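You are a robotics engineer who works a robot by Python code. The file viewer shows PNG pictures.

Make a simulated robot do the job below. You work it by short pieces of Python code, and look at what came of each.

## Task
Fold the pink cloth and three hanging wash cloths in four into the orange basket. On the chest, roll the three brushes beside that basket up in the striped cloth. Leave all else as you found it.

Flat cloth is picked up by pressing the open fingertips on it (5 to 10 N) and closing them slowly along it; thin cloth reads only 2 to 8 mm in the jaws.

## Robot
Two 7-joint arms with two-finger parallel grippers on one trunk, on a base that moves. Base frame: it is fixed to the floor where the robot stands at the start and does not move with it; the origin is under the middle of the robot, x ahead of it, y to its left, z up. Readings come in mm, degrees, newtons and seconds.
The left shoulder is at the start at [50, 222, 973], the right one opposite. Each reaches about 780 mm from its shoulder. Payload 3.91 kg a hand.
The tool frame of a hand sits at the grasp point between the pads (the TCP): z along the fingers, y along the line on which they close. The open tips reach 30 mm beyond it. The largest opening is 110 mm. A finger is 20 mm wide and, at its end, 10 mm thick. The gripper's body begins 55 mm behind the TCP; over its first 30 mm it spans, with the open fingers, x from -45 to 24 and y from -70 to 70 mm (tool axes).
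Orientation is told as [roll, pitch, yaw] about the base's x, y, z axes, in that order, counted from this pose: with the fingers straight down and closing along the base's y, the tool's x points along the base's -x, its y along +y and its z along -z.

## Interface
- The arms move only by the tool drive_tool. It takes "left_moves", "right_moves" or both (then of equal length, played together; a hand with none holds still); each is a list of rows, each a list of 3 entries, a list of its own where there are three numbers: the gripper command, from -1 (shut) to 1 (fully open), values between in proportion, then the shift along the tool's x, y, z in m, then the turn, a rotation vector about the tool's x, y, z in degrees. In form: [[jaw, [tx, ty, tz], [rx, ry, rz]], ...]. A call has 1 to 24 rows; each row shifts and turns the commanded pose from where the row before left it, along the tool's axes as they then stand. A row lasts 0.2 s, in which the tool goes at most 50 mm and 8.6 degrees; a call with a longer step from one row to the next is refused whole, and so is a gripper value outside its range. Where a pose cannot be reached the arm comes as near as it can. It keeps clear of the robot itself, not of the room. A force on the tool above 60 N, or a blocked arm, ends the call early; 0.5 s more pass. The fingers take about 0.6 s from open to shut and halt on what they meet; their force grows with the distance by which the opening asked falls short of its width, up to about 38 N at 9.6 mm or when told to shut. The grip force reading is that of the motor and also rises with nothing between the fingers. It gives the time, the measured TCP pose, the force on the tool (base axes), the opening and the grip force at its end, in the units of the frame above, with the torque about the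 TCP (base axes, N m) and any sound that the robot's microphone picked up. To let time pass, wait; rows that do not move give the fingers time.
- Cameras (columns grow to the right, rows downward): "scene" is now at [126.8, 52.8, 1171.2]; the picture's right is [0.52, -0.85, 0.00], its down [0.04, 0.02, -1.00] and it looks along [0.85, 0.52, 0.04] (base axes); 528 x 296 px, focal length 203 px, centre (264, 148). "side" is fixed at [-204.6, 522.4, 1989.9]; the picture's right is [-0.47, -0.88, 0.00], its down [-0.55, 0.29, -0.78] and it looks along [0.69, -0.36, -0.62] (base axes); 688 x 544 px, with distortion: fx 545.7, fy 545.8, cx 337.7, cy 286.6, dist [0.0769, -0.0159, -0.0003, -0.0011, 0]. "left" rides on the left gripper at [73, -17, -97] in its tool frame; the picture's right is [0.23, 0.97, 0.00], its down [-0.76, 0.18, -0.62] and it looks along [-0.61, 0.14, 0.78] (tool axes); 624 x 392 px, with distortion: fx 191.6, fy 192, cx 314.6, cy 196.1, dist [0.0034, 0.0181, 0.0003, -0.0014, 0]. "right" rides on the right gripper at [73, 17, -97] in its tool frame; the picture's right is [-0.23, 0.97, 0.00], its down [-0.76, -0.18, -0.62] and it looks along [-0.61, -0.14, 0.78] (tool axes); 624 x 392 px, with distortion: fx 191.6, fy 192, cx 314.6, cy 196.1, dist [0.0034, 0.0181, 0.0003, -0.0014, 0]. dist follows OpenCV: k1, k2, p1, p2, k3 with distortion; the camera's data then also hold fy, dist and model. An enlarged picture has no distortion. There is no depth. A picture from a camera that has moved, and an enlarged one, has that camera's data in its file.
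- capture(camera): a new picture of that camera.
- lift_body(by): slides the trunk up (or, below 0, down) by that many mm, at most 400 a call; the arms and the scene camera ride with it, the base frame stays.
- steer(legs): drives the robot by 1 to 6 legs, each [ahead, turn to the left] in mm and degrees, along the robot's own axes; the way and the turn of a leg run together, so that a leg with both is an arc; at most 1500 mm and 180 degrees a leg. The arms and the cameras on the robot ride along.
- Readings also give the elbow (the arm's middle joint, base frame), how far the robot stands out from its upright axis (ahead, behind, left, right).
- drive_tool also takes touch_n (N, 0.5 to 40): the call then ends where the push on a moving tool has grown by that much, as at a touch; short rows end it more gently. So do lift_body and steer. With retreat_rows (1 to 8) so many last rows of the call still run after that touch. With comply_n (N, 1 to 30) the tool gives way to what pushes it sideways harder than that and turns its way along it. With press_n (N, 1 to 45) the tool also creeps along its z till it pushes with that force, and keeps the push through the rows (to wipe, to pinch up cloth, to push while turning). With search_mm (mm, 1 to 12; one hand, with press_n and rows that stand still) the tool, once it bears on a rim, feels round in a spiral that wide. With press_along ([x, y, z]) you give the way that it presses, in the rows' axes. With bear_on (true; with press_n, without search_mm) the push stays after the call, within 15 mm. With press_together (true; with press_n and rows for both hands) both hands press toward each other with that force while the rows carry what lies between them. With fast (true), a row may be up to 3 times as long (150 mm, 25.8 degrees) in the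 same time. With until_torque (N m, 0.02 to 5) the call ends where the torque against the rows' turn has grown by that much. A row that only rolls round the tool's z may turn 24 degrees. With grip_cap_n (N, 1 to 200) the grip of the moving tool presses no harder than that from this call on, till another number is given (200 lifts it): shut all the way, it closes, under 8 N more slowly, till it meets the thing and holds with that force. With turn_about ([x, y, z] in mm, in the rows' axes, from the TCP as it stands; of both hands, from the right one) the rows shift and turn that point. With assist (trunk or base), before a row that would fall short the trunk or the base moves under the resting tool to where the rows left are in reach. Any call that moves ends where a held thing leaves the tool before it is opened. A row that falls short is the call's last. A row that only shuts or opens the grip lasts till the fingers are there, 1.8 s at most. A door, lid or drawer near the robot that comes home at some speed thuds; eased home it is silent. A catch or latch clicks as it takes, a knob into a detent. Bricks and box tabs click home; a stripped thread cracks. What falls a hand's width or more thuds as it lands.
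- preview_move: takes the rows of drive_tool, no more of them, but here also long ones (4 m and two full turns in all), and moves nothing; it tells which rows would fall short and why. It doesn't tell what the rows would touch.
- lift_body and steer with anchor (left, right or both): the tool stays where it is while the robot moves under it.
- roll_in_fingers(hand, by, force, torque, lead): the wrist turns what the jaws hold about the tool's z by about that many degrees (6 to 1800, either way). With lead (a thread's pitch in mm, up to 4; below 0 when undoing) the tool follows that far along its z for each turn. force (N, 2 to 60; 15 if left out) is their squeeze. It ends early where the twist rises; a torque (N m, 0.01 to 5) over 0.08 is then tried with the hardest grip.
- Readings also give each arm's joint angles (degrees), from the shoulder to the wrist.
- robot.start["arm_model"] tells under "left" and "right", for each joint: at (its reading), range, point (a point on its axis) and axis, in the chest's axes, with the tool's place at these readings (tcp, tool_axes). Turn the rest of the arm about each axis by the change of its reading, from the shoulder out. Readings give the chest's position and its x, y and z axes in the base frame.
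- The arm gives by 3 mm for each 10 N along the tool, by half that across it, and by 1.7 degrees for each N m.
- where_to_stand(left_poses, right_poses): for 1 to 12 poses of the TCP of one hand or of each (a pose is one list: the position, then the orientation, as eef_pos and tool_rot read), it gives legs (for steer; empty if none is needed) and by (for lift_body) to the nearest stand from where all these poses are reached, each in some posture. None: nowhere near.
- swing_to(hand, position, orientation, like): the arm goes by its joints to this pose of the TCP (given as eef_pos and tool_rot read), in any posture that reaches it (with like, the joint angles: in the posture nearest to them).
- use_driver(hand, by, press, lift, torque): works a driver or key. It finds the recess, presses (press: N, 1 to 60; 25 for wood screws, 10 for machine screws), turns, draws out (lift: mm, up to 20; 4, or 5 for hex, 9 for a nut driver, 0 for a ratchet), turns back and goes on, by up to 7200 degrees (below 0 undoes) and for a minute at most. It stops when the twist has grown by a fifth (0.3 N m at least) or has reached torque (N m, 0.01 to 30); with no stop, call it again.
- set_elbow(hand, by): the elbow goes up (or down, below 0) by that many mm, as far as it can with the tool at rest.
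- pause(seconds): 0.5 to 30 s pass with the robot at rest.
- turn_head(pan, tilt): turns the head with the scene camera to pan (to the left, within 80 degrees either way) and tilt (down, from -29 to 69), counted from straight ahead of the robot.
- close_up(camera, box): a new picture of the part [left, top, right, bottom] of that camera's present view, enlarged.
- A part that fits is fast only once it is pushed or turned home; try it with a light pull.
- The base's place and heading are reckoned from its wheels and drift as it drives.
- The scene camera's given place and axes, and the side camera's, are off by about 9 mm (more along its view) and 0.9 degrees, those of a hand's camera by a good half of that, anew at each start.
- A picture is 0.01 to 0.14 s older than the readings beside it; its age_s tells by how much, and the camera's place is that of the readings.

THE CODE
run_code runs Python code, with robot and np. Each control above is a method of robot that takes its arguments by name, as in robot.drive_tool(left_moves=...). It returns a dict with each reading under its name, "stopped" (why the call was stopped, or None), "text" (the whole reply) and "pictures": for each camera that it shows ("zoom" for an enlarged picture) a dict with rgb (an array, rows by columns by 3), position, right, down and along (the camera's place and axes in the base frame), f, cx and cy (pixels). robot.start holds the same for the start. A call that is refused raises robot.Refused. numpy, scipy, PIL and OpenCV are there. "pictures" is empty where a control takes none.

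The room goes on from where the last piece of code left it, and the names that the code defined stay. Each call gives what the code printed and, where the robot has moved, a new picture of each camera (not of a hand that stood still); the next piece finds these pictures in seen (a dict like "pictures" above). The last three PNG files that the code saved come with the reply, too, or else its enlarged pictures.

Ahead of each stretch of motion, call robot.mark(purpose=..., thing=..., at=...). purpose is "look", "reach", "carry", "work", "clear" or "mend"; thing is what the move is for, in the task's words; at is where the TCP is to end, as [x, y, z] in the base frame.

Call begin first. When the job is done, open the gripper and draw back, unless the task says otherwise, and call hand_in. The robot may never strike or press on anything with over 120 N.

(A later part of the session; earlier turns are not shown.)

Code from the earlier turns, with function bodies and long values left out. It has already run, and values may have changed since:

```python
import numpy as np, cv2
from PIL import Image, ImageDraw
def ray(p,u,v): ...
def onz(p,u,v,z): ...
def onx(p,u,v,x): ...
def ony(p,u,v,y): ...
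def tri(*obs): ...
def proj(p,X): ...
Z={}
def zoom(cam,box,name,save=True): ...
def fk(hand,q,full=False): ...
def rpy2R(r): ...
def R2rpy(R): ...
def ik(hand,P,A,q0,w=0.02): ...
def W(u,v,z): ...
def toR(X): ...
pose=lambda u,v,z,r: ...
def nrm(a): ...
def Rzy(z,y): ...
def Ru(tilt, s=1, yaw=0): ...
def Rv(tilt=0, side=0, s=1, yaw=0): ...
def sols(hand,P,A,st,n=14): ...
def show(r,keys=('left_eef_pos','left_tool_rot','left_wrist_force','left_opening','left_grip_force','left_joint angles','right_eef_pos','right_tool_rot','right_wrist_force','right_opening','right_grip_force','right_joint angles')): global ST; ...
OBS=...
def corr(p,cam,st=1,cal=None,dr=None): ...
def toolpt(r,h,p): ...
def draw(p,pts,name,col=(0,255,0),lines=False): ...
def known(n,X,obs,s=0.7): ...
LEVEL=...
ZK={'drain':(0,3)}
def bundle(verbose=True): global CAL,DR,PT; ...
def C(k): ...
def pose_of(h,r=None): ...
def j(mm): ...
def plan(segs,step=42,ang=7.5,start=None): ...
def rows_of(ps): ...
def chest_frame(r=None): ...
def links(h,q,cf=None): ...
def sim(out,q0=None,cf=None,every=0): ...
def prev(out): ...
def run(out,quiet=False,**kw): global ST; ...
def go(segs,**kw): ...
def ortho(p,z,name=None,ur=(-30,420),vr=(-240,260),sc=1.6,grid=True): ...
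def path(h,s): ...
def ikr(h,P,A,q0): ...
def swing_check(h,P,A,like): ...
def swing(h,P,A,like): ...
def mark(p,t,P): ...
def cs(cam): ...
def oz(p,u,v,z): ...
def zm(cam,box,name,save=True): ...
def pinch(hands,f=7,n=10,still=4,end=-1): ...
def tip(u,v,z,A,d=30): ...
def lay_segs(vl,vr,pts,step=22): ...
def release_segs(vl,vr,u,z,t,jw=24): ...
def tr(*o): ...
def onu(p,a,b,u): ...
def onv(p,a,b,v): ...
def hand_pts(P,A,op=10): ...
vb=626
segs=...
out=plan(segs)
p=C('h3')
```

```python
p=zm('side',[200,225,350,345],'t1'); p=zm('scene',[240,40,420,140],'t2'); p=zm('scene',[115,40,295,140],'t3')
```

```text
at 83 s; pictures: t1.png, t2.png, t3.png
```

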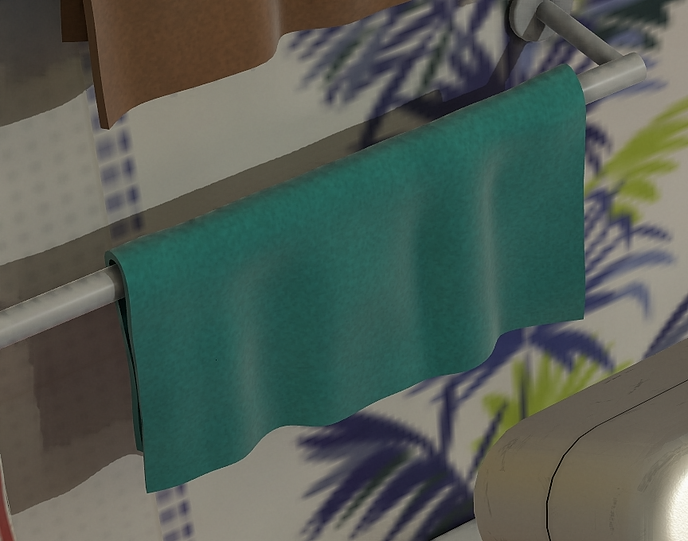

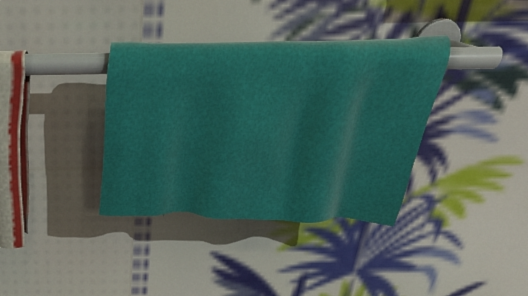

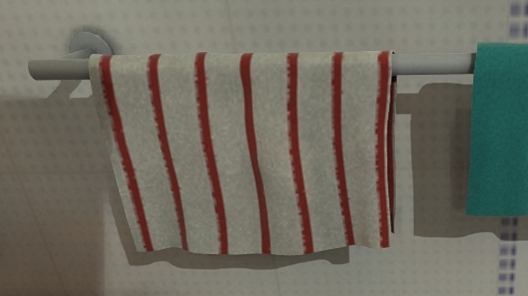

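```python
OBS['teBL']+=[('t1',147,492),('t2',100,215)]
OBS['teBR']=[('t1',583,319),('t2',396,226)]
OBS['railLR']=[('t1',644,64),('t2',501,57)]
OBS['railLL']+=[('t3',29,70)]
OBS['stBL']=OBS['stBL'][:2]+[('t3',141,251)]
OBS['stBR']+=[('t3',389,247)]
OBS['pNL']+=[('h2',98,233)]; OBS['pNR']+=[('h2',404,237)]
OBS['hbEnd']+=[('hbask',421,123)]; OBS['gEnd']+=[('hbask',488,116)]; OBS['gHead']+=[('hbask',456,220)]
ZK.update(pNL=(924,1.),pFL=(924,1.),pNR=(924,1.),pFR=(924,1.))
LEVEL.append((['railLR','railLL'],[0,0],1.5))
bundle()
t1,t2=C('t1'),C('t2')
print('rail at teal left',tr((t1,112,284),(t2,108,63)),'right',tr((t1,586,88),(t2,450,57)))
print('back flap BL',onv(t1,137,449,59),'top',onv(t1,112,251,58), 'rail edges',onu(t2,70,53,318),onu(t2,70,74,318),'cloth top',onu(t2,115,43,318),onu(t2,445,37,318))
```

```text
left [-3.45  2.14  6.29  0.14 -0.2  -0.51]
right [ 7.300e-01 -2.510e+00  1.396e+01 -0.000e+00  9.000e-02  1.000e-02]
scene [ 3.03 -0.61  0.76  0.39 -0.53  0.69]
side [-1.79 -1.86 -3.28 -0.2  -0.08  0.21]
drift [-0.13 -5.39  0.51]
pFL [344.1, 146.9, 923.9] [0.7 0.2 0.8 1.1] 
pFR [343.6, -156.8, 924.1] [1.3 1.  2.2 0.2] 
pNL [40.6, 152.8, 923.6] [2.  1.3 1.4 0.9 0.9 0.2] 
pNR [41.0, -149.3, 923.9] [1.1 2.6 1.1 2.5 0.5] 
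cFL [390.6, 211.7, 920.3] [1.1 1.8 1. ] 
cFR [393.0, -204.5, 921.0] [0.8 0.4 1.6] 
cNL [-0.9, 209.1, 905.1] [1.5 1.1 1. ] 
cNR [0.6, -210.6, 916.0] [0.  0.1] 
hR [8.4, -66.8, 793.6] [0.7 0.2 2.  0.6 1. ] 
hL [6.3, 61.9, 793.7] [1.8 0.3 1.1 1.3] 
shRF [134.1, 222.8, 917.4] [0.6 2.9 3.7 0.8 1.4] 
shRB [391.2, 225.0, 917.6] [0.7 1.1 0.5] 
gEnd [356.1, 266.0, 923.7] [0.4 0.7 0.4 1.3] 
gHead [173.4, 259.3, 923.2] [1.  1.5 0.6 1.3] 
oHead [369.9, 301.3, 928.0] [0.9 3.4 1.5] 
hbEnd [339.6, 356.1, 925.3] [0.8 0.2 1.1 0.5] 
stBL [314.2, 370.3, 1107.4] [0.6 1.5 0.5] 
stBR [304.4, 131.8, 1113.9] [1.1 0.8 1. ] 
teBL [308.4, 60.3, 1144.8] [1.2 0.8 0.5 0.5] 
yBL [306.8, 369.2, 1375.2] [0.4 0.4 0.8] 
yBR [306.7, 113.5, 1364.6] [0.3 0.4] 
bBL [300.9, 53.7, 1368.9] [0.2 0.3] 
bBR [302.6, -199.0, 1374.6] [0.4 0.3] 
railTR [319.2, -248.9, 1498.9] [1.  0.8] 
railLL [310.5, 411.9, 1270.7] [2.3 0.6 0.4 1.7] 
railTL [314.6, 415.4, 1499.6] [0.6 1.6] 
mountTR [397.6, -239.8, 1499.2] [0.2 0.2] 
drain [200.9, 313.6, 0.0] [0.3 0.4] 
R+- [-4.5, 64.3, 1217.6] [1.  0.9] [ 0.3 -0.8  0.4]
R-- [14.8, 64.9, 1217.3] [1.  0.6] [-0.3 -0.7  0.1]
R++ [-6.8, 176.2, 1217.0] [0.8 1.4] [ 0.3  1.2 -0.2]
R-+ [11.8, 176.7, 1217.1] [1.2] [-1.   1.  -0.1]
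L+- [-52.9, 442.0, 1217.4] [0.6] [ 0.2 -0.5  0.2]
L-- [-33.0, 442.9, 1217.2] [0.1] [-0.1 -0.  -0. ]
L++ [-55.0, 552.6, 1217.5] [0.7] [0.5 0.2 0.3]
L-+ [-36.0, 553.1, 1217.0] [0.7] [-0.5  0.1 -0.2]
teBR [299.5, -197.4, 1136.6] [1.2 2. ] 
railLR [318.9, -251.6, 1270.6] [0.1 0.1] 
rail at teal left (array([ 317.7,   56. , 1269.6]), [0.5, 0.5]) right (array([ 318.1, -212.8, 1271.3]), [0.9, 0.9])
back flap BL [ 315.8   59.  1167.2] top [ 306.5   58.  1296.8] rail edges [ 318.    85.7 1277.5] [ 318.    86.  1261.9] cloth top [ 318.    50.3 1284.3] [ 318.  -203.4 1285.6]
at 83 s; pictures: none, as the robot has not moved
```

```python
def railpose(v,zr,t,s,d,ur=318):
    A=Ru(t,s); return tip(*(np.array([ur,v,zr])+d*A[:,2]),A)
mark('reach','teal wash cloth',railpose(36,1270,75,1,8)[0])
segs=[dict(left=((150,330,1180),Rv(35),j(50)),right=((110,-170,1150),Ru(42,-1))),
      dict(left=(*railpose(37,1270,75,1,-45),j(46)),right=(*railpose(-182,1270,75,-1,-45),j(46)))]
out=plan(segs,ang=8.2); sim(out); r=prev(out)
if 'every row' in r['text']:
    run(out)
    p=zm('left',[150,60,480,270],'l3'); p=zm('right',[150,60,480,270],'r3')
```

```text
left rows 24 worst err 0.0 min margin [53 29 47 30 80 24 89] end [ 117    6 -100   87   42  -76    1]
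right rows 24 worst err 0.0 min margin [ 76  78  68  11  93  27 141] end [ 94  60 -71 112  39 -65 -31]
PREVIEW every row is in reach
stopped: None t 89.5
left room [ 243.5   37.7 1291.7] rot [75.2, 0.0, -82.4] F [0.9, -1.0, 1.3] open 46.8 grip 0.0 q [117, 6, -99, 88, 41, -76, 1]
right room [ 247.  -183.8 1287.7] rot [-74.5, -0.3, 97.7] F [-0.1, -0.9, 1.5] open 46.7 grip 0.1 q [94, 60, -71, 111, 39, -64, -31]
["left joints allow a turn about the tool's z of: [200.0, -230.0]", "right joints allow a turn about the tool's z of: [290.0, -170.0]", 'stops so far: 1']
  !! left off target by [-2.   0.7  2.3]
at 90 s; pictures: scene, right, left, side, l3.png, r3.png
```

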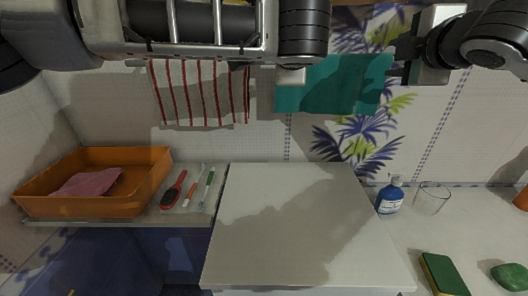

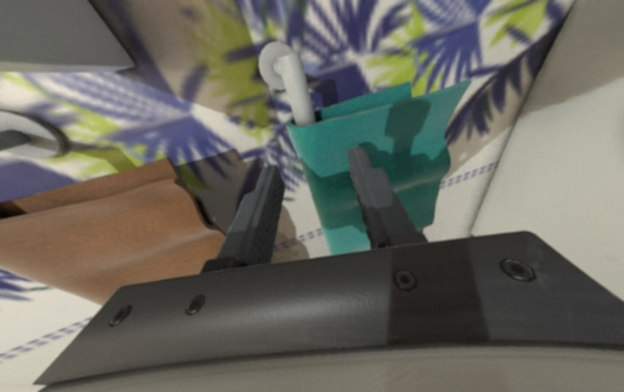

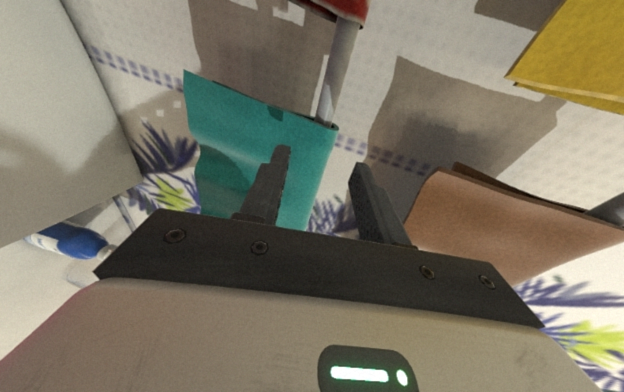

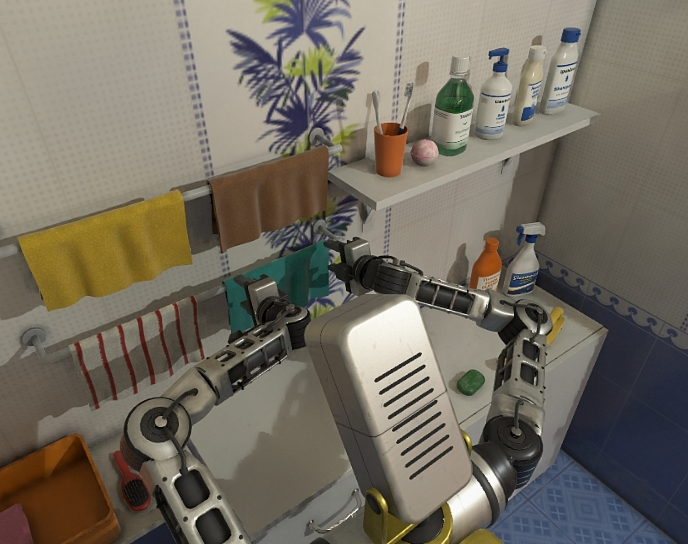

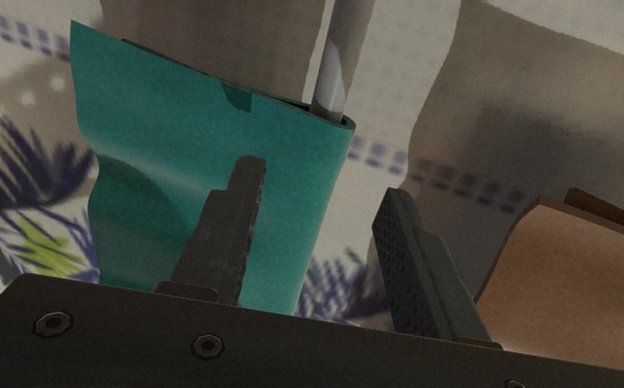

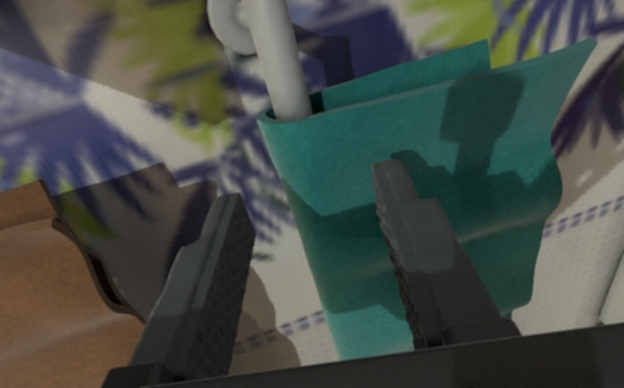

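```python
l3,r3=C('l3'),C('r3')
print('front BL',tr((l3,71,20),(t1,147,492),(t2,100,215)))
print('back BL',tr((l3,124,39),(t1,137,449)))
print('top L',tr((l3,355,126),(t1,115,252)),onu(l3,355,126,316),'rail',onu(l3,313,108,318),onu(l3,342,115,318))
print('front BR',tr((r3,596,41),(t1,583,319),(t2,396,226)))
print('back BR',[onu(r3,487,40,u) for u in(320,330,340)])
print('top R',onu(r3,257,118,316),'rail',onu(r3,272,100,318),onu(r3,308,95,318))
# brown flaps seen from here
print('brown L front',tr((l3,541,199),(C('sc'),393,248),(C('hb') if 0 else corr(Z['hb'],'scene',0),234,188)),'back',tr((l3,570,188),(C('sc'),378,215)))
print('brown R front',tr((r3,55,219),(C('sc'),576,175)),'back',[onu(r3,43,181,u) for u in(320,330,340)])
```

```text
front BL (array([ 309.9,   59.9, 1144.2]), [1.5, 0.9, 0.8])
back BL (array([ 316. ,   57.9, 1167.7]), [1.2, 1.2])
top L (array([ 318.3,   51.9, 1285.9]), [0.2, 0.2]) [ 316.    52.4 1286.1] rail [ 318.    53.6 1264.6] [ 318.    54.7 1278.6]
front BR (array([ 299.9, -197.9, 1136.8]), [1.0, 1.0, 1.3])
back BR [array([ 320. , -206.8, 1176.2]), array([ 330. , -204.1, 1168.7]), array([ 340. , -201.3, 1161.3])]
top R [ 316.  -207.3 1286.1] rail [ 318.  -211.7 1277.7] [ 318.  -209.1 1262.3]
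brown L front (array([ 300.5,   53.5, 1369. ]), [0.5, 0.3, 0.6]) back (array([ 335.5,   51.1, 1394.1]), [0.2, 0.2])
brown R front (array([ 303.3, -198.8, 1373.9]), [0.1, 0.1]) back [array([ 320. , -209.2, 1377. ]), array([ 330. , -206.6, 1382.2]), array([ 340. , -204. , 1387.3])]
at 90 s; pictures: none, as the robot has not moved
```

```python
vl,vr,zr=32,-186,1270.5; tl,trr=68,80
mark('reach','teal wash cloth',railpose(vl,zr,tl,1,7)[0])
def both(d,jw,**k): return dict(left=(*railpose(vl,zr,tl,1,d),jw),right=(*railpose(vr,zr,trr,-1,d),jw),**k)
go([both(-9,j(54),step=18),both(7,j(36),n=3)])
r=go([dict(left=(None,None,-1),right=(None,None,-1),n=5,snap=True)],grip_cap_n=13)
p=zm('left',[200,70,440,230],'l3'); p=zm('right',[200,70,440,230],'r3')
```

```text
stopped: None t 91.7
left room [ 296.7   32.2 1279.2] rot [67.9, -0.1, -82.6] F [0.4, -1.9, 2.8] open 36.5 grip 0.1 q [113, 1, -97, 70, 48, -68, -11]
right room [ 295.  -186.5 1276. ] rot [-80.3, 0.0, 97.7] F [0.0, -0.9, 1.4] open 35.6 grip 0.8 q [89, 56, -72, 103, 28, -55, -29]
["left joints allow a turn about the tool's z of: [170.0, -230.0]", "right joints allow a turn about the tool's z of: [290.0, -190.0]", 'stops so far: 1']
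stopped: None t 94.3
left room [ 296.8   32.1 1278.9] rot [67.9, -0.1, -82.6] F [-0.2, -1.6, 2.8] open 21.6 grip 11.1 q [113, 1, -97, 70, 48, -69, -11]
right room [ 295.  -186.6 1274.7] rot [-80.1, 0.0, 97.8] F [-0.6, -1.1, 1.7] open 21.4 grip 10.7 q [89, 56, -72, 103, 29, -55, -29]
["left joints allow a turn about the tool's z of: [170.0, -230.0]", "right joints allow a turn about the tool's z of: [290.0, -190.0]", 'stops so far: 1']
at 94 s; pictures: scene, right, left, side, l3.png, r3.png
```

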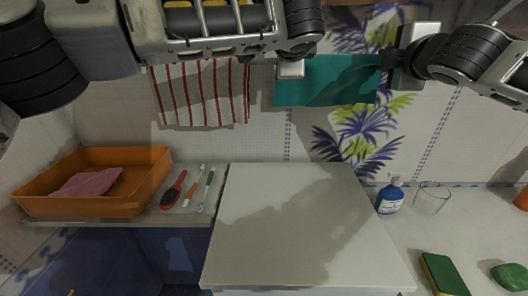

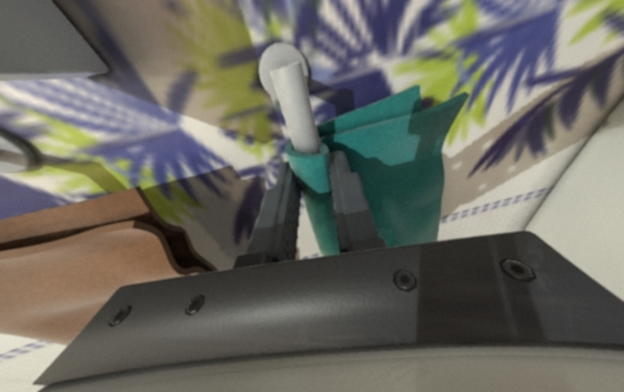

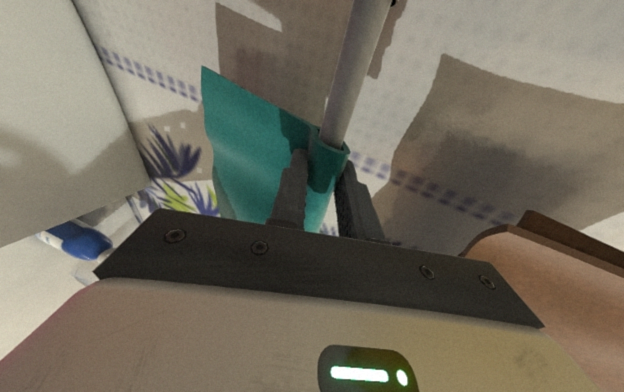

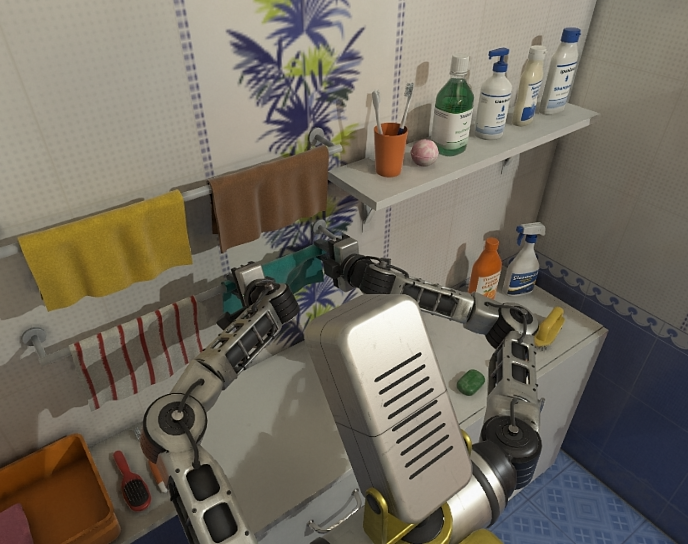

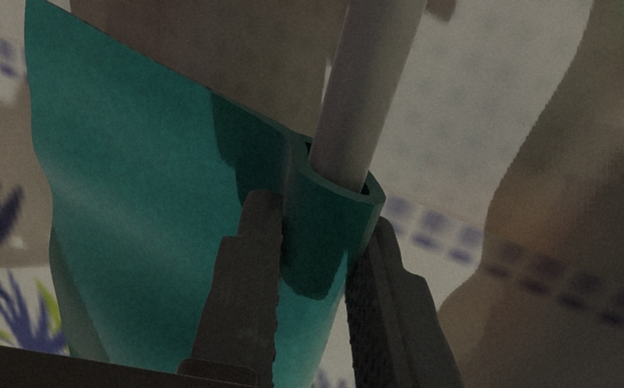

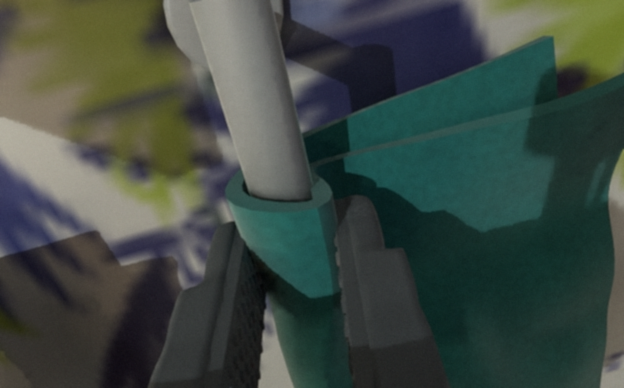

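```python
mark('work','teal wash cloth',railpose(vl,zr,tl,1,-18)[0])
r=go([both(-18,-1,n=10)])
p=zm('left',[200,70,440,230],'l3'); p=zm('right',[200,70,440,230],'r3')
```

```text
stopped: None t 97.3
left room [ 273.2   32.2 1289.6] rot [68.2, -0.3, -82.2] F [1.8, -2.1, 3.4] open 7.2 grip 13.0 q [115, 3, -97, 76, 49, -72, -8]
right room [ 270.5 -185.  1280.1] rot [-80.2, 0.1, 97.3] F [-2.5, -0.2, 0.8] open 5.9 grip 12.1 q [89, 58, -71, 108, 29, -59, -28]
["left joints allow a turn about the tool's z of: [180.0, -230.0]", "right joints allow a turn about the tool's z of: [290.0, -190.0]", 'stops so far: 1']
at 98 s; pictures: scene, right, left, side, l3.png, r3.png
```

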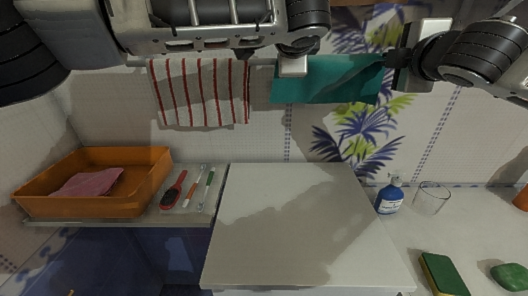

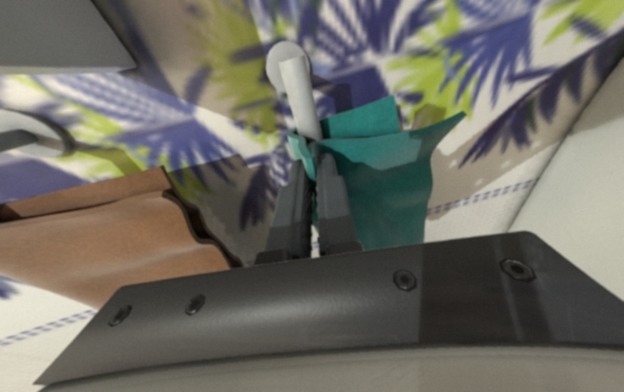

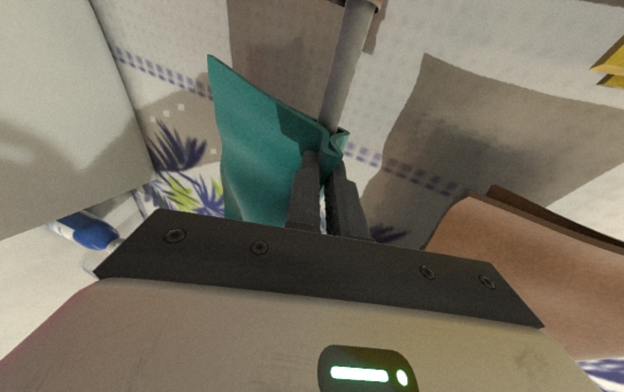

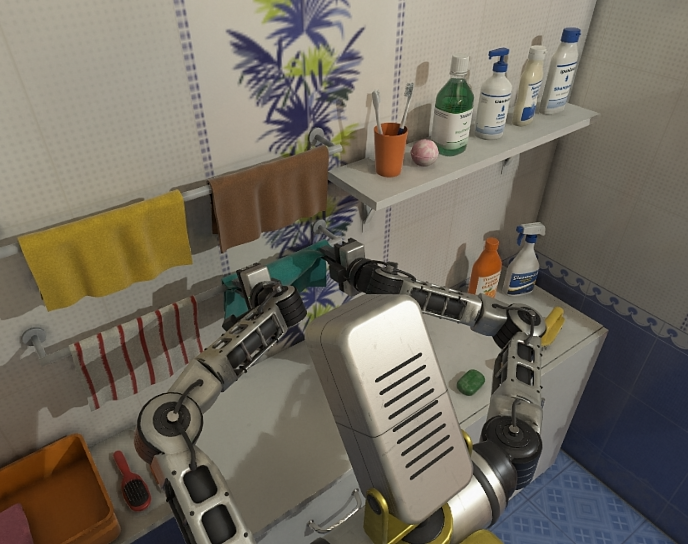

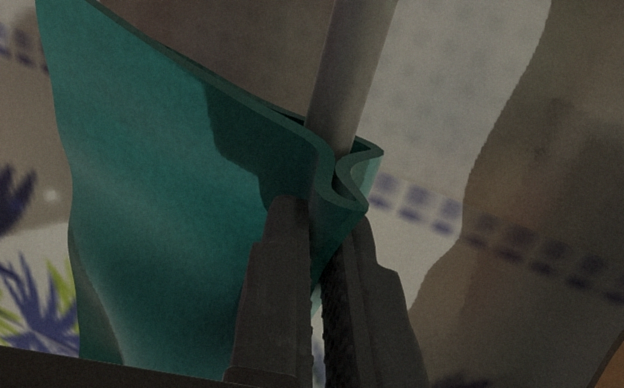

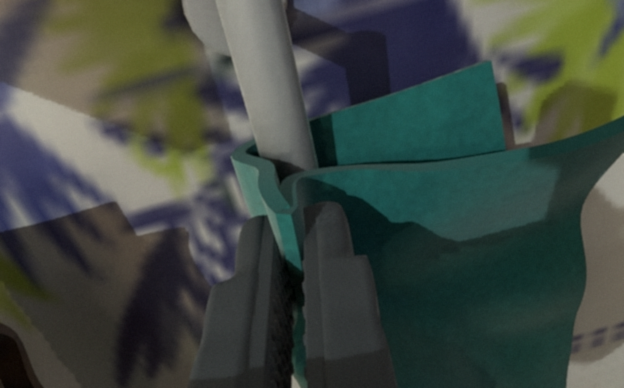

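```python
mark('carry','teal wash cloth',(225,125,1110))
def two(u,vl,vr,z,t,**k): return dict(left=tip(u,vl,z,Ru(t,1)),right=tip(u,vr,z,Ru(t,-1)),**k)
segs=[two(250,32,-186,1295,62,step=20),two(190,40,-178,1285,48,step=22),two(215,100,-118,1170,30,step=35),two(245,124,-94,1085,22,step=28)]
out=plan(segs); sim(out); r=prev(out)
if 'every row' in r['text']:
    run(out)
    p=zm('scene',[190,110,430,270],'h3'); p=zm('left',[200,40,440,230],'l3'); p=zm('right',[200,40,440,230],'r3')
```

```text
left rows 14 worst err 0.0 min margin [ 49  27  51  58  83  26 142] end [100  15 -93  75  81 -81 -30]
right rows 14 worst err 0.0 min margin [ 65  60  69  35  90  21 131] end [ 91  37 -78  88  73 -88 -39]
PREVIEW every row is in reach
stopped: None t 102.0
left room [ 233.6  124.4 1112.2] rot [22.0, 0.2, -82.3] F [-0.8, 0.6, -0.5] open 5.9 grip 13.9 q [100, 15, -92, 76, 80, -82, -30]
right room [ 233.3  -94.7 1113.2] rot [-21.9, 0.0, 97.7] F [0.2, -0.1, 1.1] open 5.9 grip 12.2 q [92, 37, -79, 88, 74, -88, -39]
["left joints allow a turn about the tool's z of: [140.0, -230.0]", "right joints allow a turn about the tool's z of: [230.0, -130.0]", 'stops so far: 1']
at 103 s; pictures: scene, right, left, side, h3.png, l3.png, r3.png
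```

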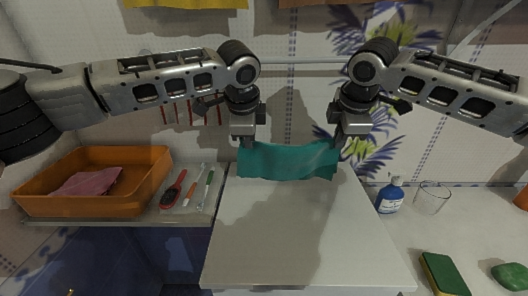

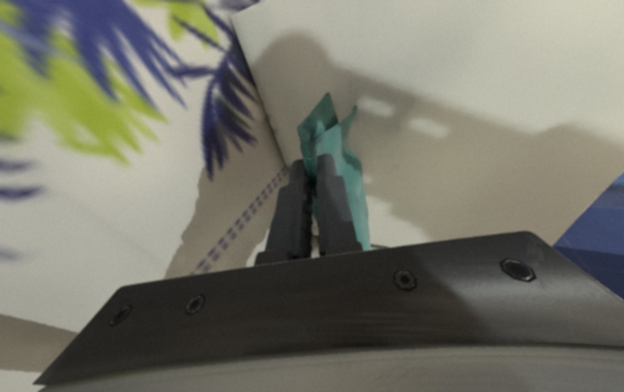

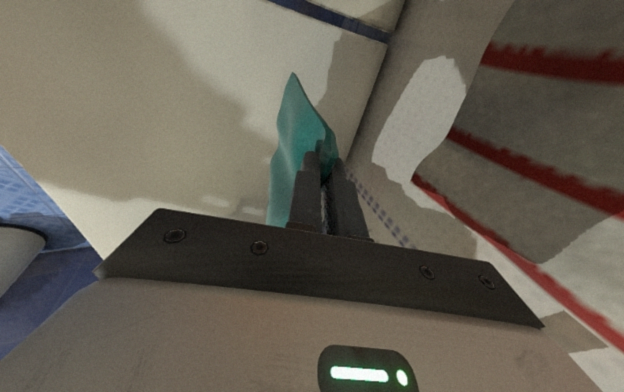

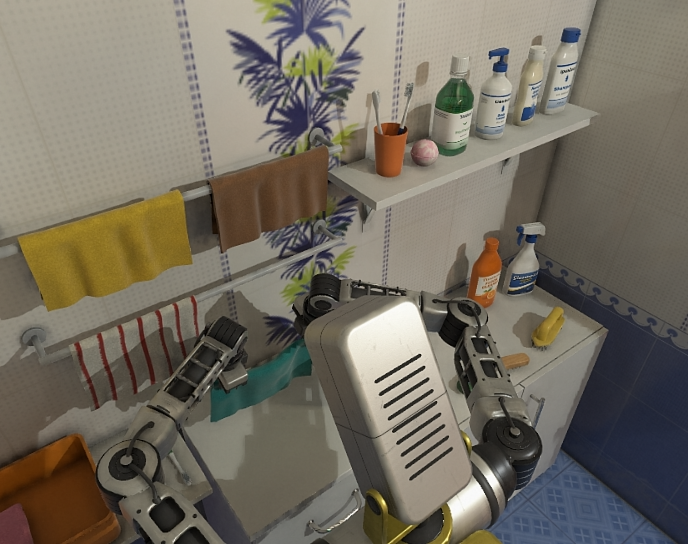

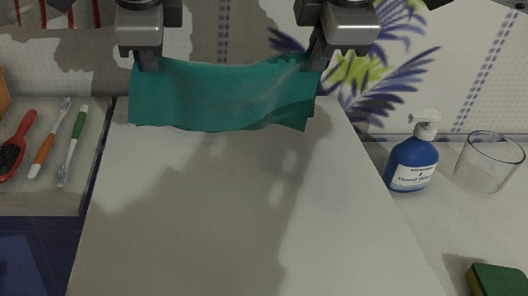

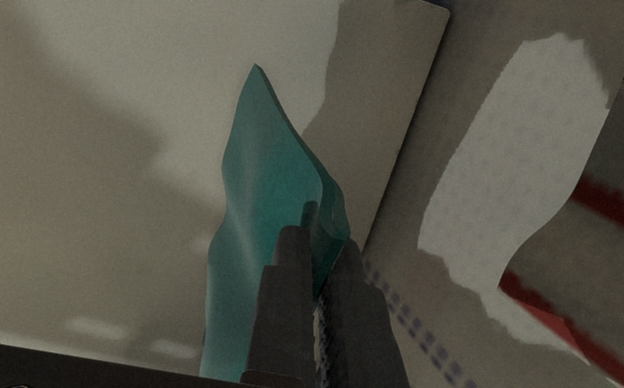

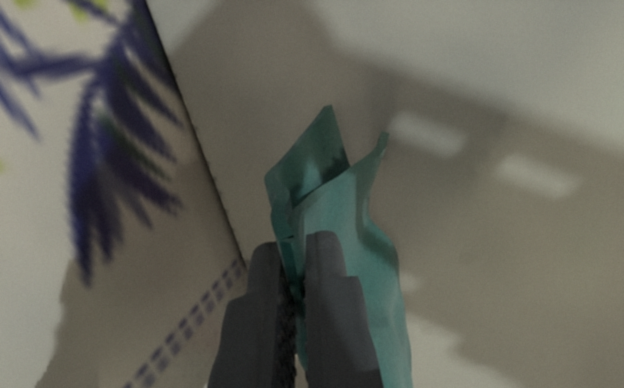

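```python
h3,l3,r3=C('h3'),C('l3'),C('r3')
print(tr((h3,129,122),(l3,255,65)),tr((h3,305,131),(r3,385,133)),tr((h3,313,117),(r3,329,106)))
mark('work','teal wash cloth',(85,125,960))
vl,vr=126,-96
segs=[two(u,vl,vr,z,t,step=22) for u,z,t in[(232,1045,24),(195,1015,30),(158,985,37),(128,958,42),(105,940,45)]]
out=plan(segs); sim(out); r=prev(out)
if 'every row' in r['text']:
    run(out)
    p=zm('scene',[190,150,430,290],'h3'); ortho(p,928,'o1')
```

```text
(array([248. , 163.9, 978. ]), [0.8, 0.8]) (array([ 239.9, -100.7,  969. ]), [0.9, 0.9]) (array([ 265.7, -118.9,  974.7]), [0.8, 0.8])
left rows 12 worst err 0.0 min margin [ 72  40  36  22  87  28 145] end [  84   23 -111  122   28  -87   20]
right rows 12 worst err 0.0 min margin [ 80  62  52  10  93  29 135] end [ 66  55 -95 134  18 -80   0]
PREVIEW every row is in reach
stopped: None t 105.5
left room [ 83.2 125.9 961.5] rot [44.7, 0.0, -82.4] F [1.1, -0.6, 2.4] open 5.9 grip 13.9 q [86, 22, -113, 122, 29, -86, 22]
right room [ 82.9 -95.9 961.5] rot [-44.8, -0.2, 98.0] F [1.7, -0.3, 1.3] open 5.9 grip 12.0 q [66, 55, -95, 134, 18, -80, 1]
["left joints allow a turn about the tool's z of: [230.0, -230.0]", "right joints allow a turn about the tool's z of: [250.0, -210.0]", 'stops so far: 1']
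at 105 s; pictures: scene, right, left, side, h3.png, o1.png
```

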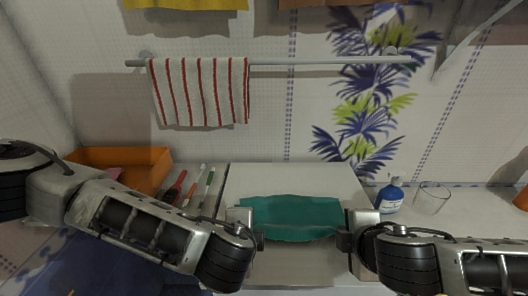

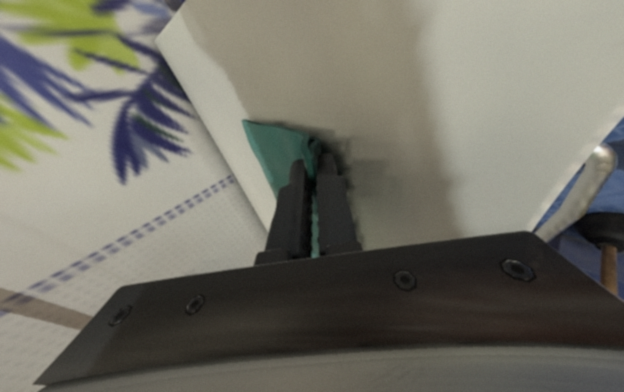

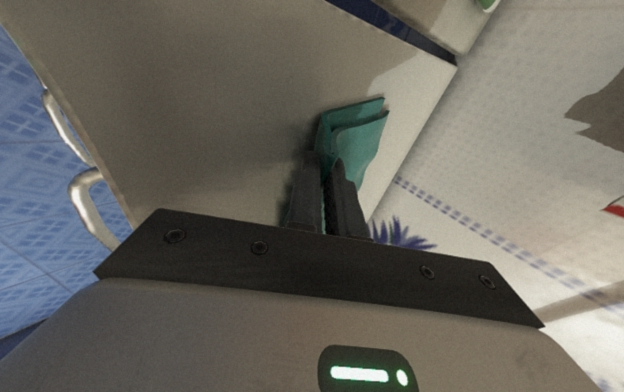

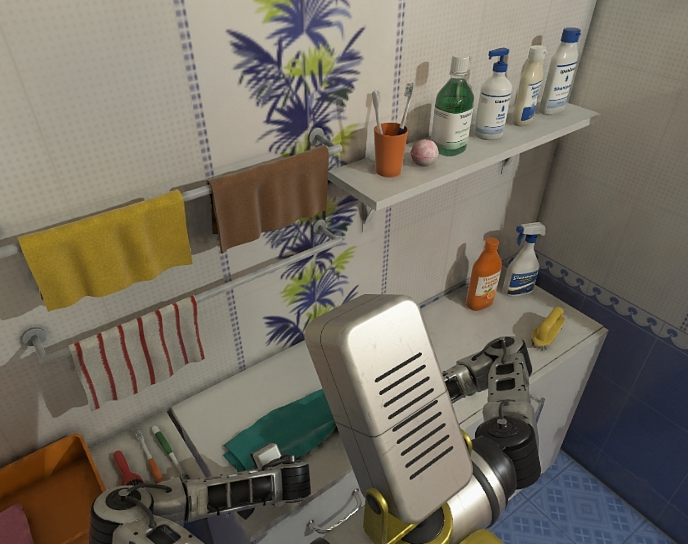

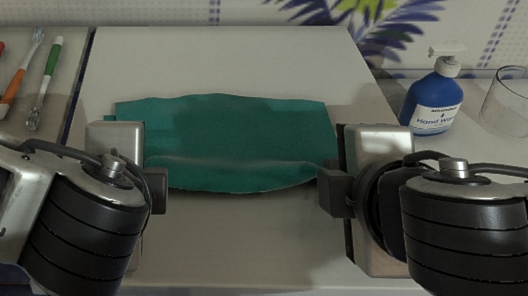

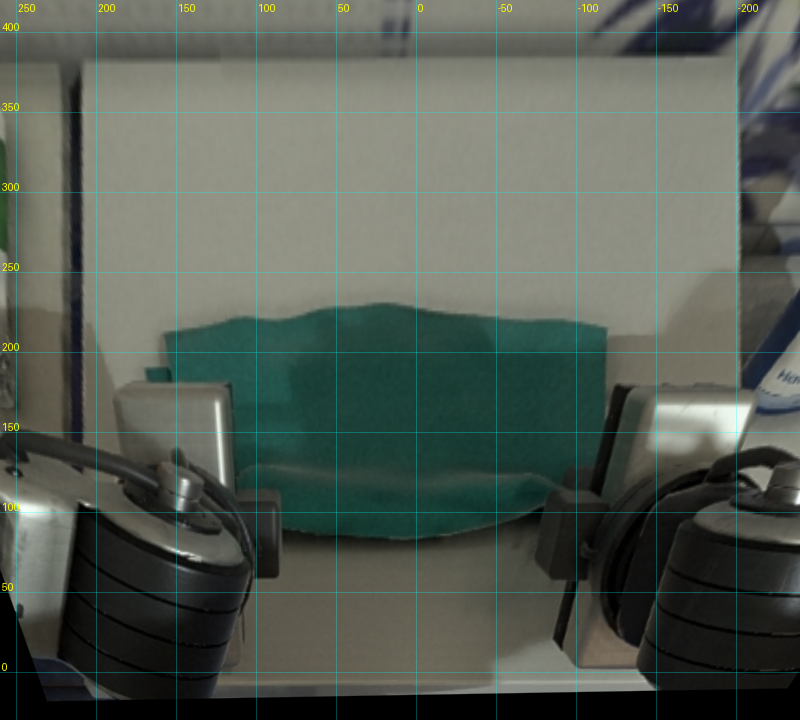

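```python
mark('clear','teal wash cloth',(80,100,1040))
segs=release_segs(vl,vr,105,940,45)+[dict(left=((75,115,1040),Ru(15,1,yaw=20),j(50)),right=((70,-165,1080),Ru(22,-1),j(46)))]
out=plan(segs); sim(out); r=prev(out); run(out,grip_cap_n=200)
p=zm('scene',[190,150,430,290],'h3'); ortho(p,928,'o1'); p=zm('left',[200,40,460,230],'l3')
```

```text
left rows 9 worst err 0.0 min margin [ 79  43  34  16  88  21 150] end [ 91  20 -90 109  76 -94  17]
right rows 9 worst err 0.0 min margin [ 83  78  52   3  89  27 146] end [ 87  68 -78 131  75 -88 -26]
PREVIEW every row is in reach
stopped: None t 108.5
left room [  75.3  114.8 1039.9] rot [15.3, 0.0, -62.2] F [-0.6, -2.0, 0.6] open 49.7 grip 0.0 q [90, 20, -89, 109, 75, -95, 17]
right room [  70.2 -164.1 1079.7] rot [-22.5, 0.4, 97.7] F [-0.2, -0.6, 0.4] open 45.5 grip 0.1 q [86, 68, -77, 131, 74, -88, -26]
["left joints allow a turn about the tool's z of: [190.0, -160.0]", "right joints allow a turn about the tool's z of: [200.0, -140.0]", 'stops so far: 1']
at 109 s; pictures: scene, right, left, side, h3.png, o1.png, l3.png
```

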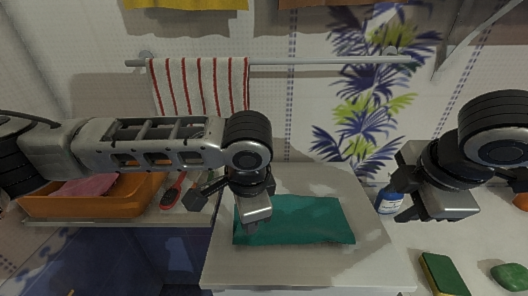

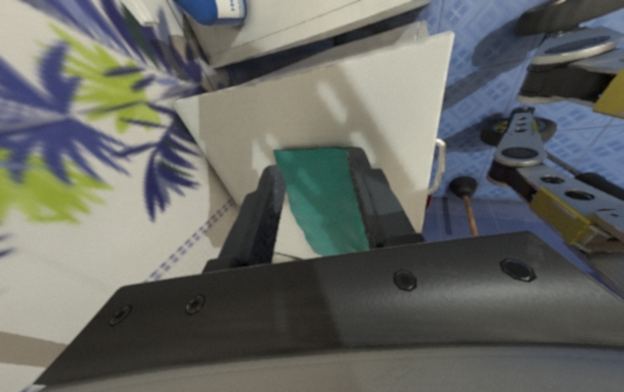

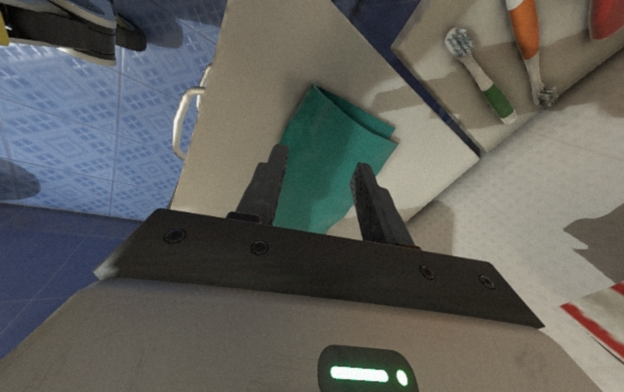

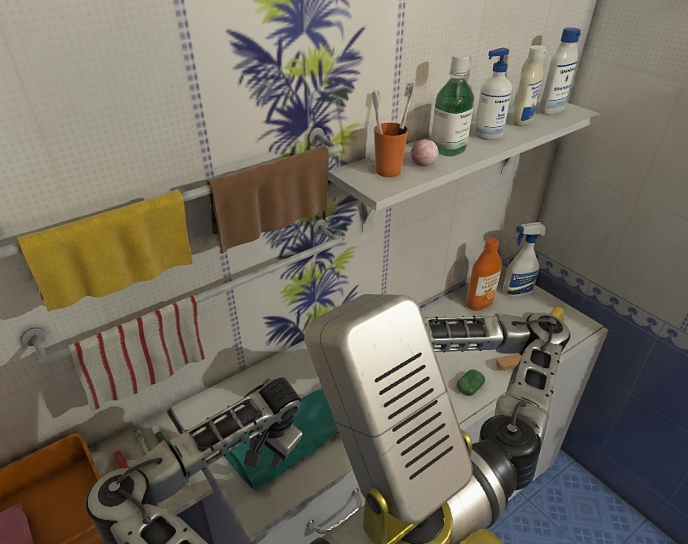

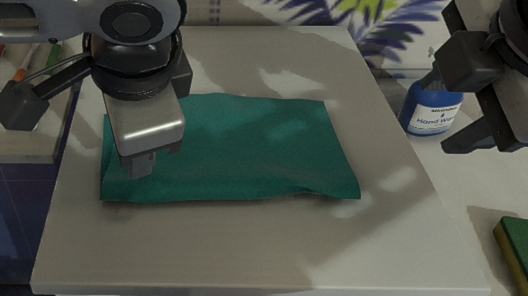

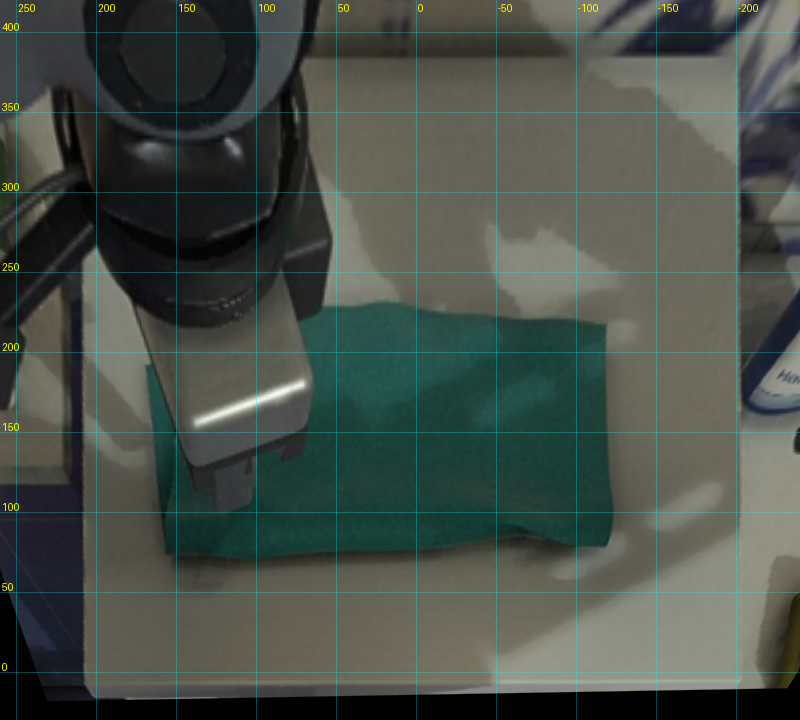

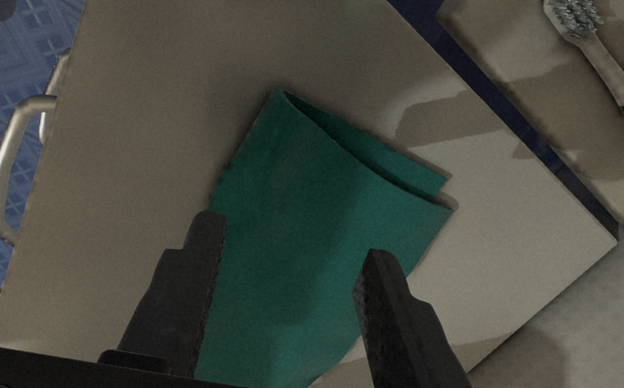

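```python
def centre_pinch(name,u,v,op=74,yaw=0,z0=963):
    mark('reach',name,(u,v,957))
    out=plan([dict(left=((u,v,1000),Rv(yaw=yaw),j(op))),dict(left=((u,v,z0),),step=20)])
    r=prev(out); assert 'every row' in r['text']
    run(out,quiet=True)
    return pinch(['left'],f=8,n=9,still=2)
centre_pinch('teal wash cloth',146,19)
p=zm('scene',[190,150,430,290],'h3')
```

```text
PREVIEW every row is in reach
["left joints allow a turn about the tool's z of: [230.0, -110.0]", 'stops so far: 1']
stopped: None t 119.5
left room [146.3  19.7 958.2] rot [-0.3, -0.3, 7.8] F [-0.2, 1.1, 8.2] open 12.1 grip 37.0 q [78, -2, -86, 64, 77, -88, 64]
right room [  69.6 -163.9 1079.8] rot [-22.5, 0.3, 97.7] F [0.8, -0.1, 0.2] open 45.5 grip 0.0 q [86, 68, -77, 131, 74, -88, -26]
['chest axes: [[0.9877, 0.1566, 0.0007], [-0.1566, 0.9877, -0.0002], [-0.0008, 0.0001, 1.0]]', 'head pan, tilt: [0.0, 32.9]', 'stops so far: 1']
at 120 s; pictures: scene, left, side, h3.png
```

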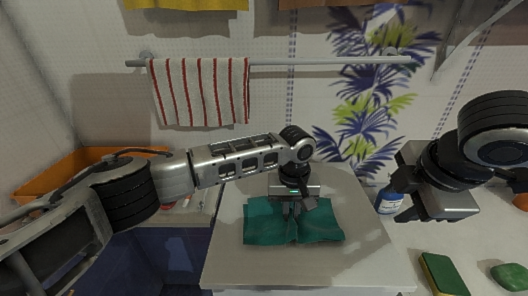

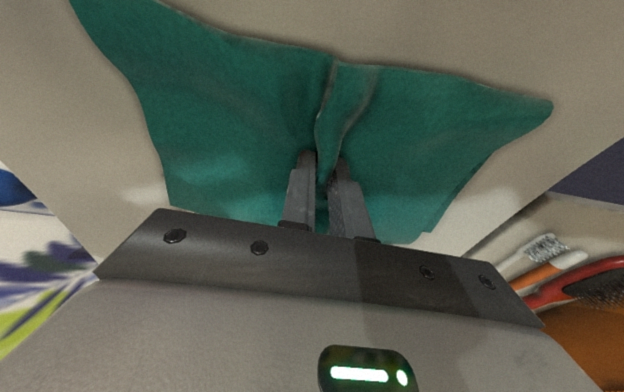

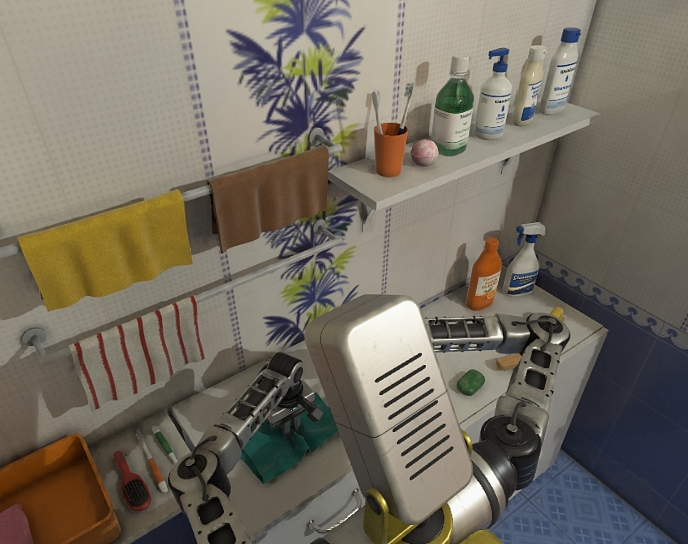

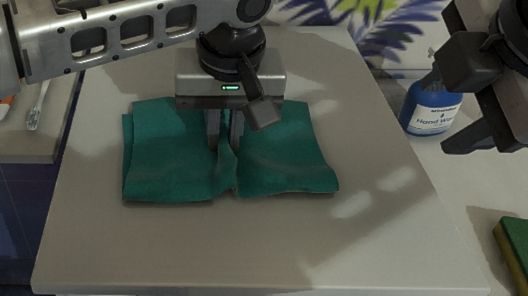

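```python
vb=484
mark('carry','teal wash cloth',(190,vb,980))
segs=[dict(left=((146,19,1095),),step=28),dict(left=((160,150,1160),Rv(5,yaw=30))),dict(left=((180,370,1170),Ru(20,-1,yaw=-15))),dict(left=tip(265,vb-8,1130,Ru(38,-1))),dict(left=tip(328,vb,1072,Ru(47,-1)),step=28)]
out=plan(segs); sim(out); r=prev(out)
if 'every row' in r['text']:
    run(out)
    p=zm('scene',[30,105,230,225],'h3'); p=zm('side',[0,390,180,544],'s3')
```

```text
left rows 25 worst err 0.0 min margin [72 20 63 52 74  9 61] end [ 81  56 -75  73  69 -50 109]
PREVIEW every row is in reach
stopped: None t 125.8
left room [ 306.5  482.7 1089.7] rot [-46.5, -0.2, 97.9] F [1.6, -2.0, 0.4] open 7.9 grip 35.8 q [81, 56, -75, 73, 69, -51, 109]
right room [  70.  -164.4 1079.3] rot [-22.5, 0.3, 97.7] F [-0.7, -0.5, 1.7] open 45.5 grip 0.0 q [86, 68, -77, 131, 74, -88, -26]
["left joints allow a turn about the tool's z of: [280.0, -60.0]", 'stops so far: 1']
  !! left off target by [ 0.5 -1.3 -2.8]
at 127 s; pictures: scene, left, side, h3.png, s3.png
```

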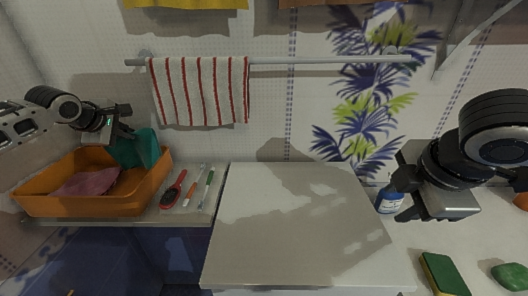

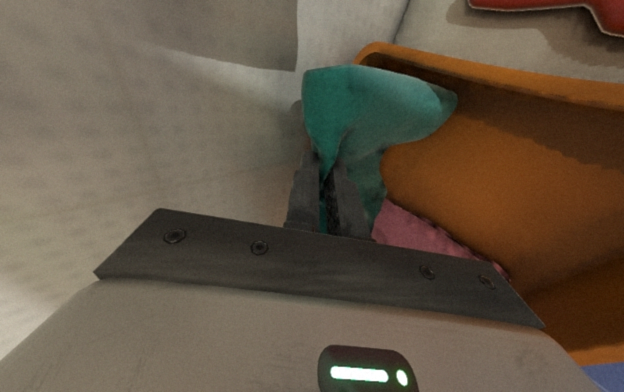

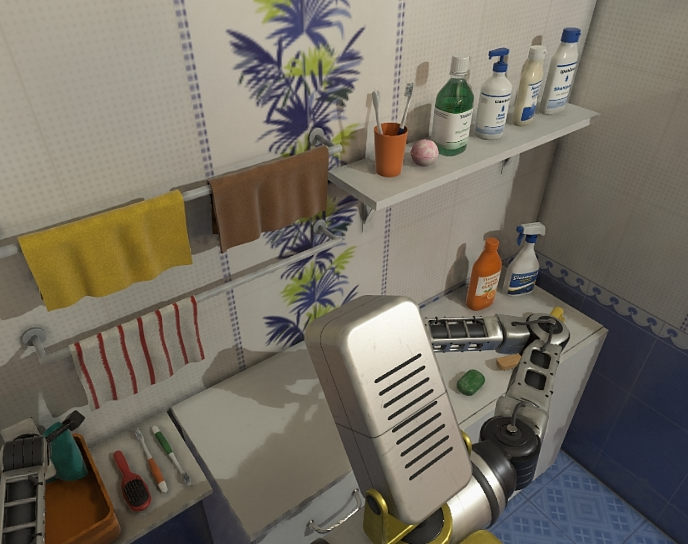

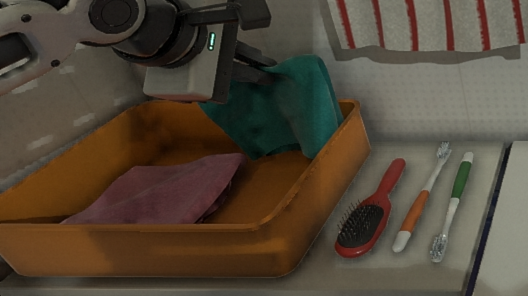

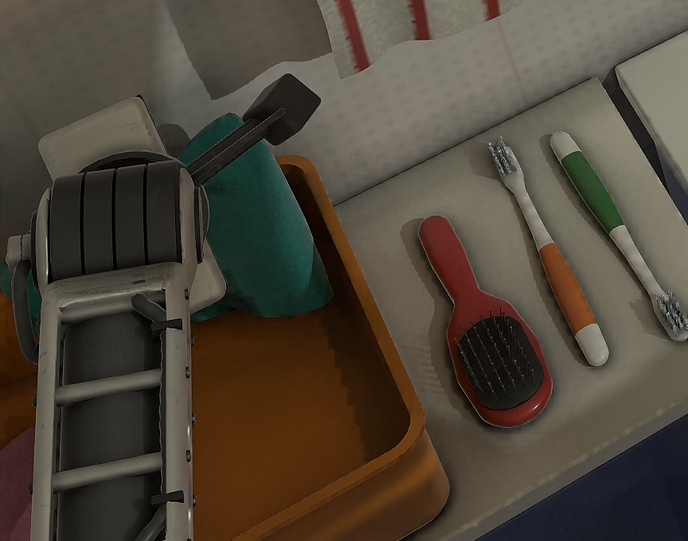

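```python
h3,s3=C('h3'),C('s3')
print(tr((cs('left'),457,97),(h3,311,158),(s3,328,303)))
print(tr((cs('left'),381,153),(h3,250,159),(s3,190,318)))
print(tr((cs('left'),305,72),(h3,318,56),(s3,228,114)))
p=zm('left',[270,40,540,300],'l3')
```

```text
(array([284.6, 427.6, 974. ]), [9.8, 8.5, 5.8])
(array([309.8, 500.2, 972.4]), [21.3, 28.8, 8.0])
(array([ 352.9,  430.7, 1077. ]), [0.5, 1.0, 1.0])
at 129 s; pictures: l3.png
```

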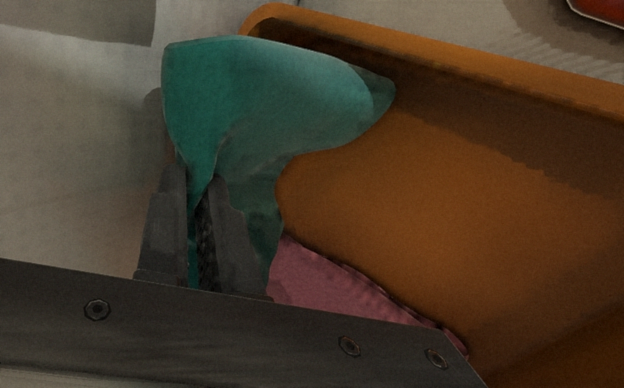

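```python
vb=486
segs=[dict(left=tip(u,vb,z,Ru(t,-1)),step=17) for u,z,t in[(336,1040,28),(305,1030,28),(265,1018,28),(228,990,24),(192,955,15)]]
out=plan(segs); sim(out); r=prev(out)
if 'every row' in r['text']:
    run(out)
    p=zm('scene',[60,125,200,215],'h3'); p=zm('side',[0,410,160,544],'s3')
```

```text
left rows 14 worst err 0.0 min margin [84 64 67 44 85 42 63] end [ 76  63 -80  82  79 -73 109]
PREVIEW every row is in reach
stopped: None t 131.8
left room [184.5 486.9 983.9] rot [-15.2, -0.3, 97.7] F [0.6, -1.4, 0.4] open 7.7 grip 34.1 q [76, 63, -80, 82, 79, -72, 109]
right room [  70.  -164.4 1079.3] rot [-22.5, 0.3, 97.7] F [0.3, -0.4, 0.1] open 45.5 grip 0.2 q [86, 68, -77, 131, 74, -88, -26]
["left joints allow a turn about the tool's z of: [280.0, -60.0]", 'stops so far: 1']
at 132 s; pictures: scene, left, side, h3.png, s3.png
```

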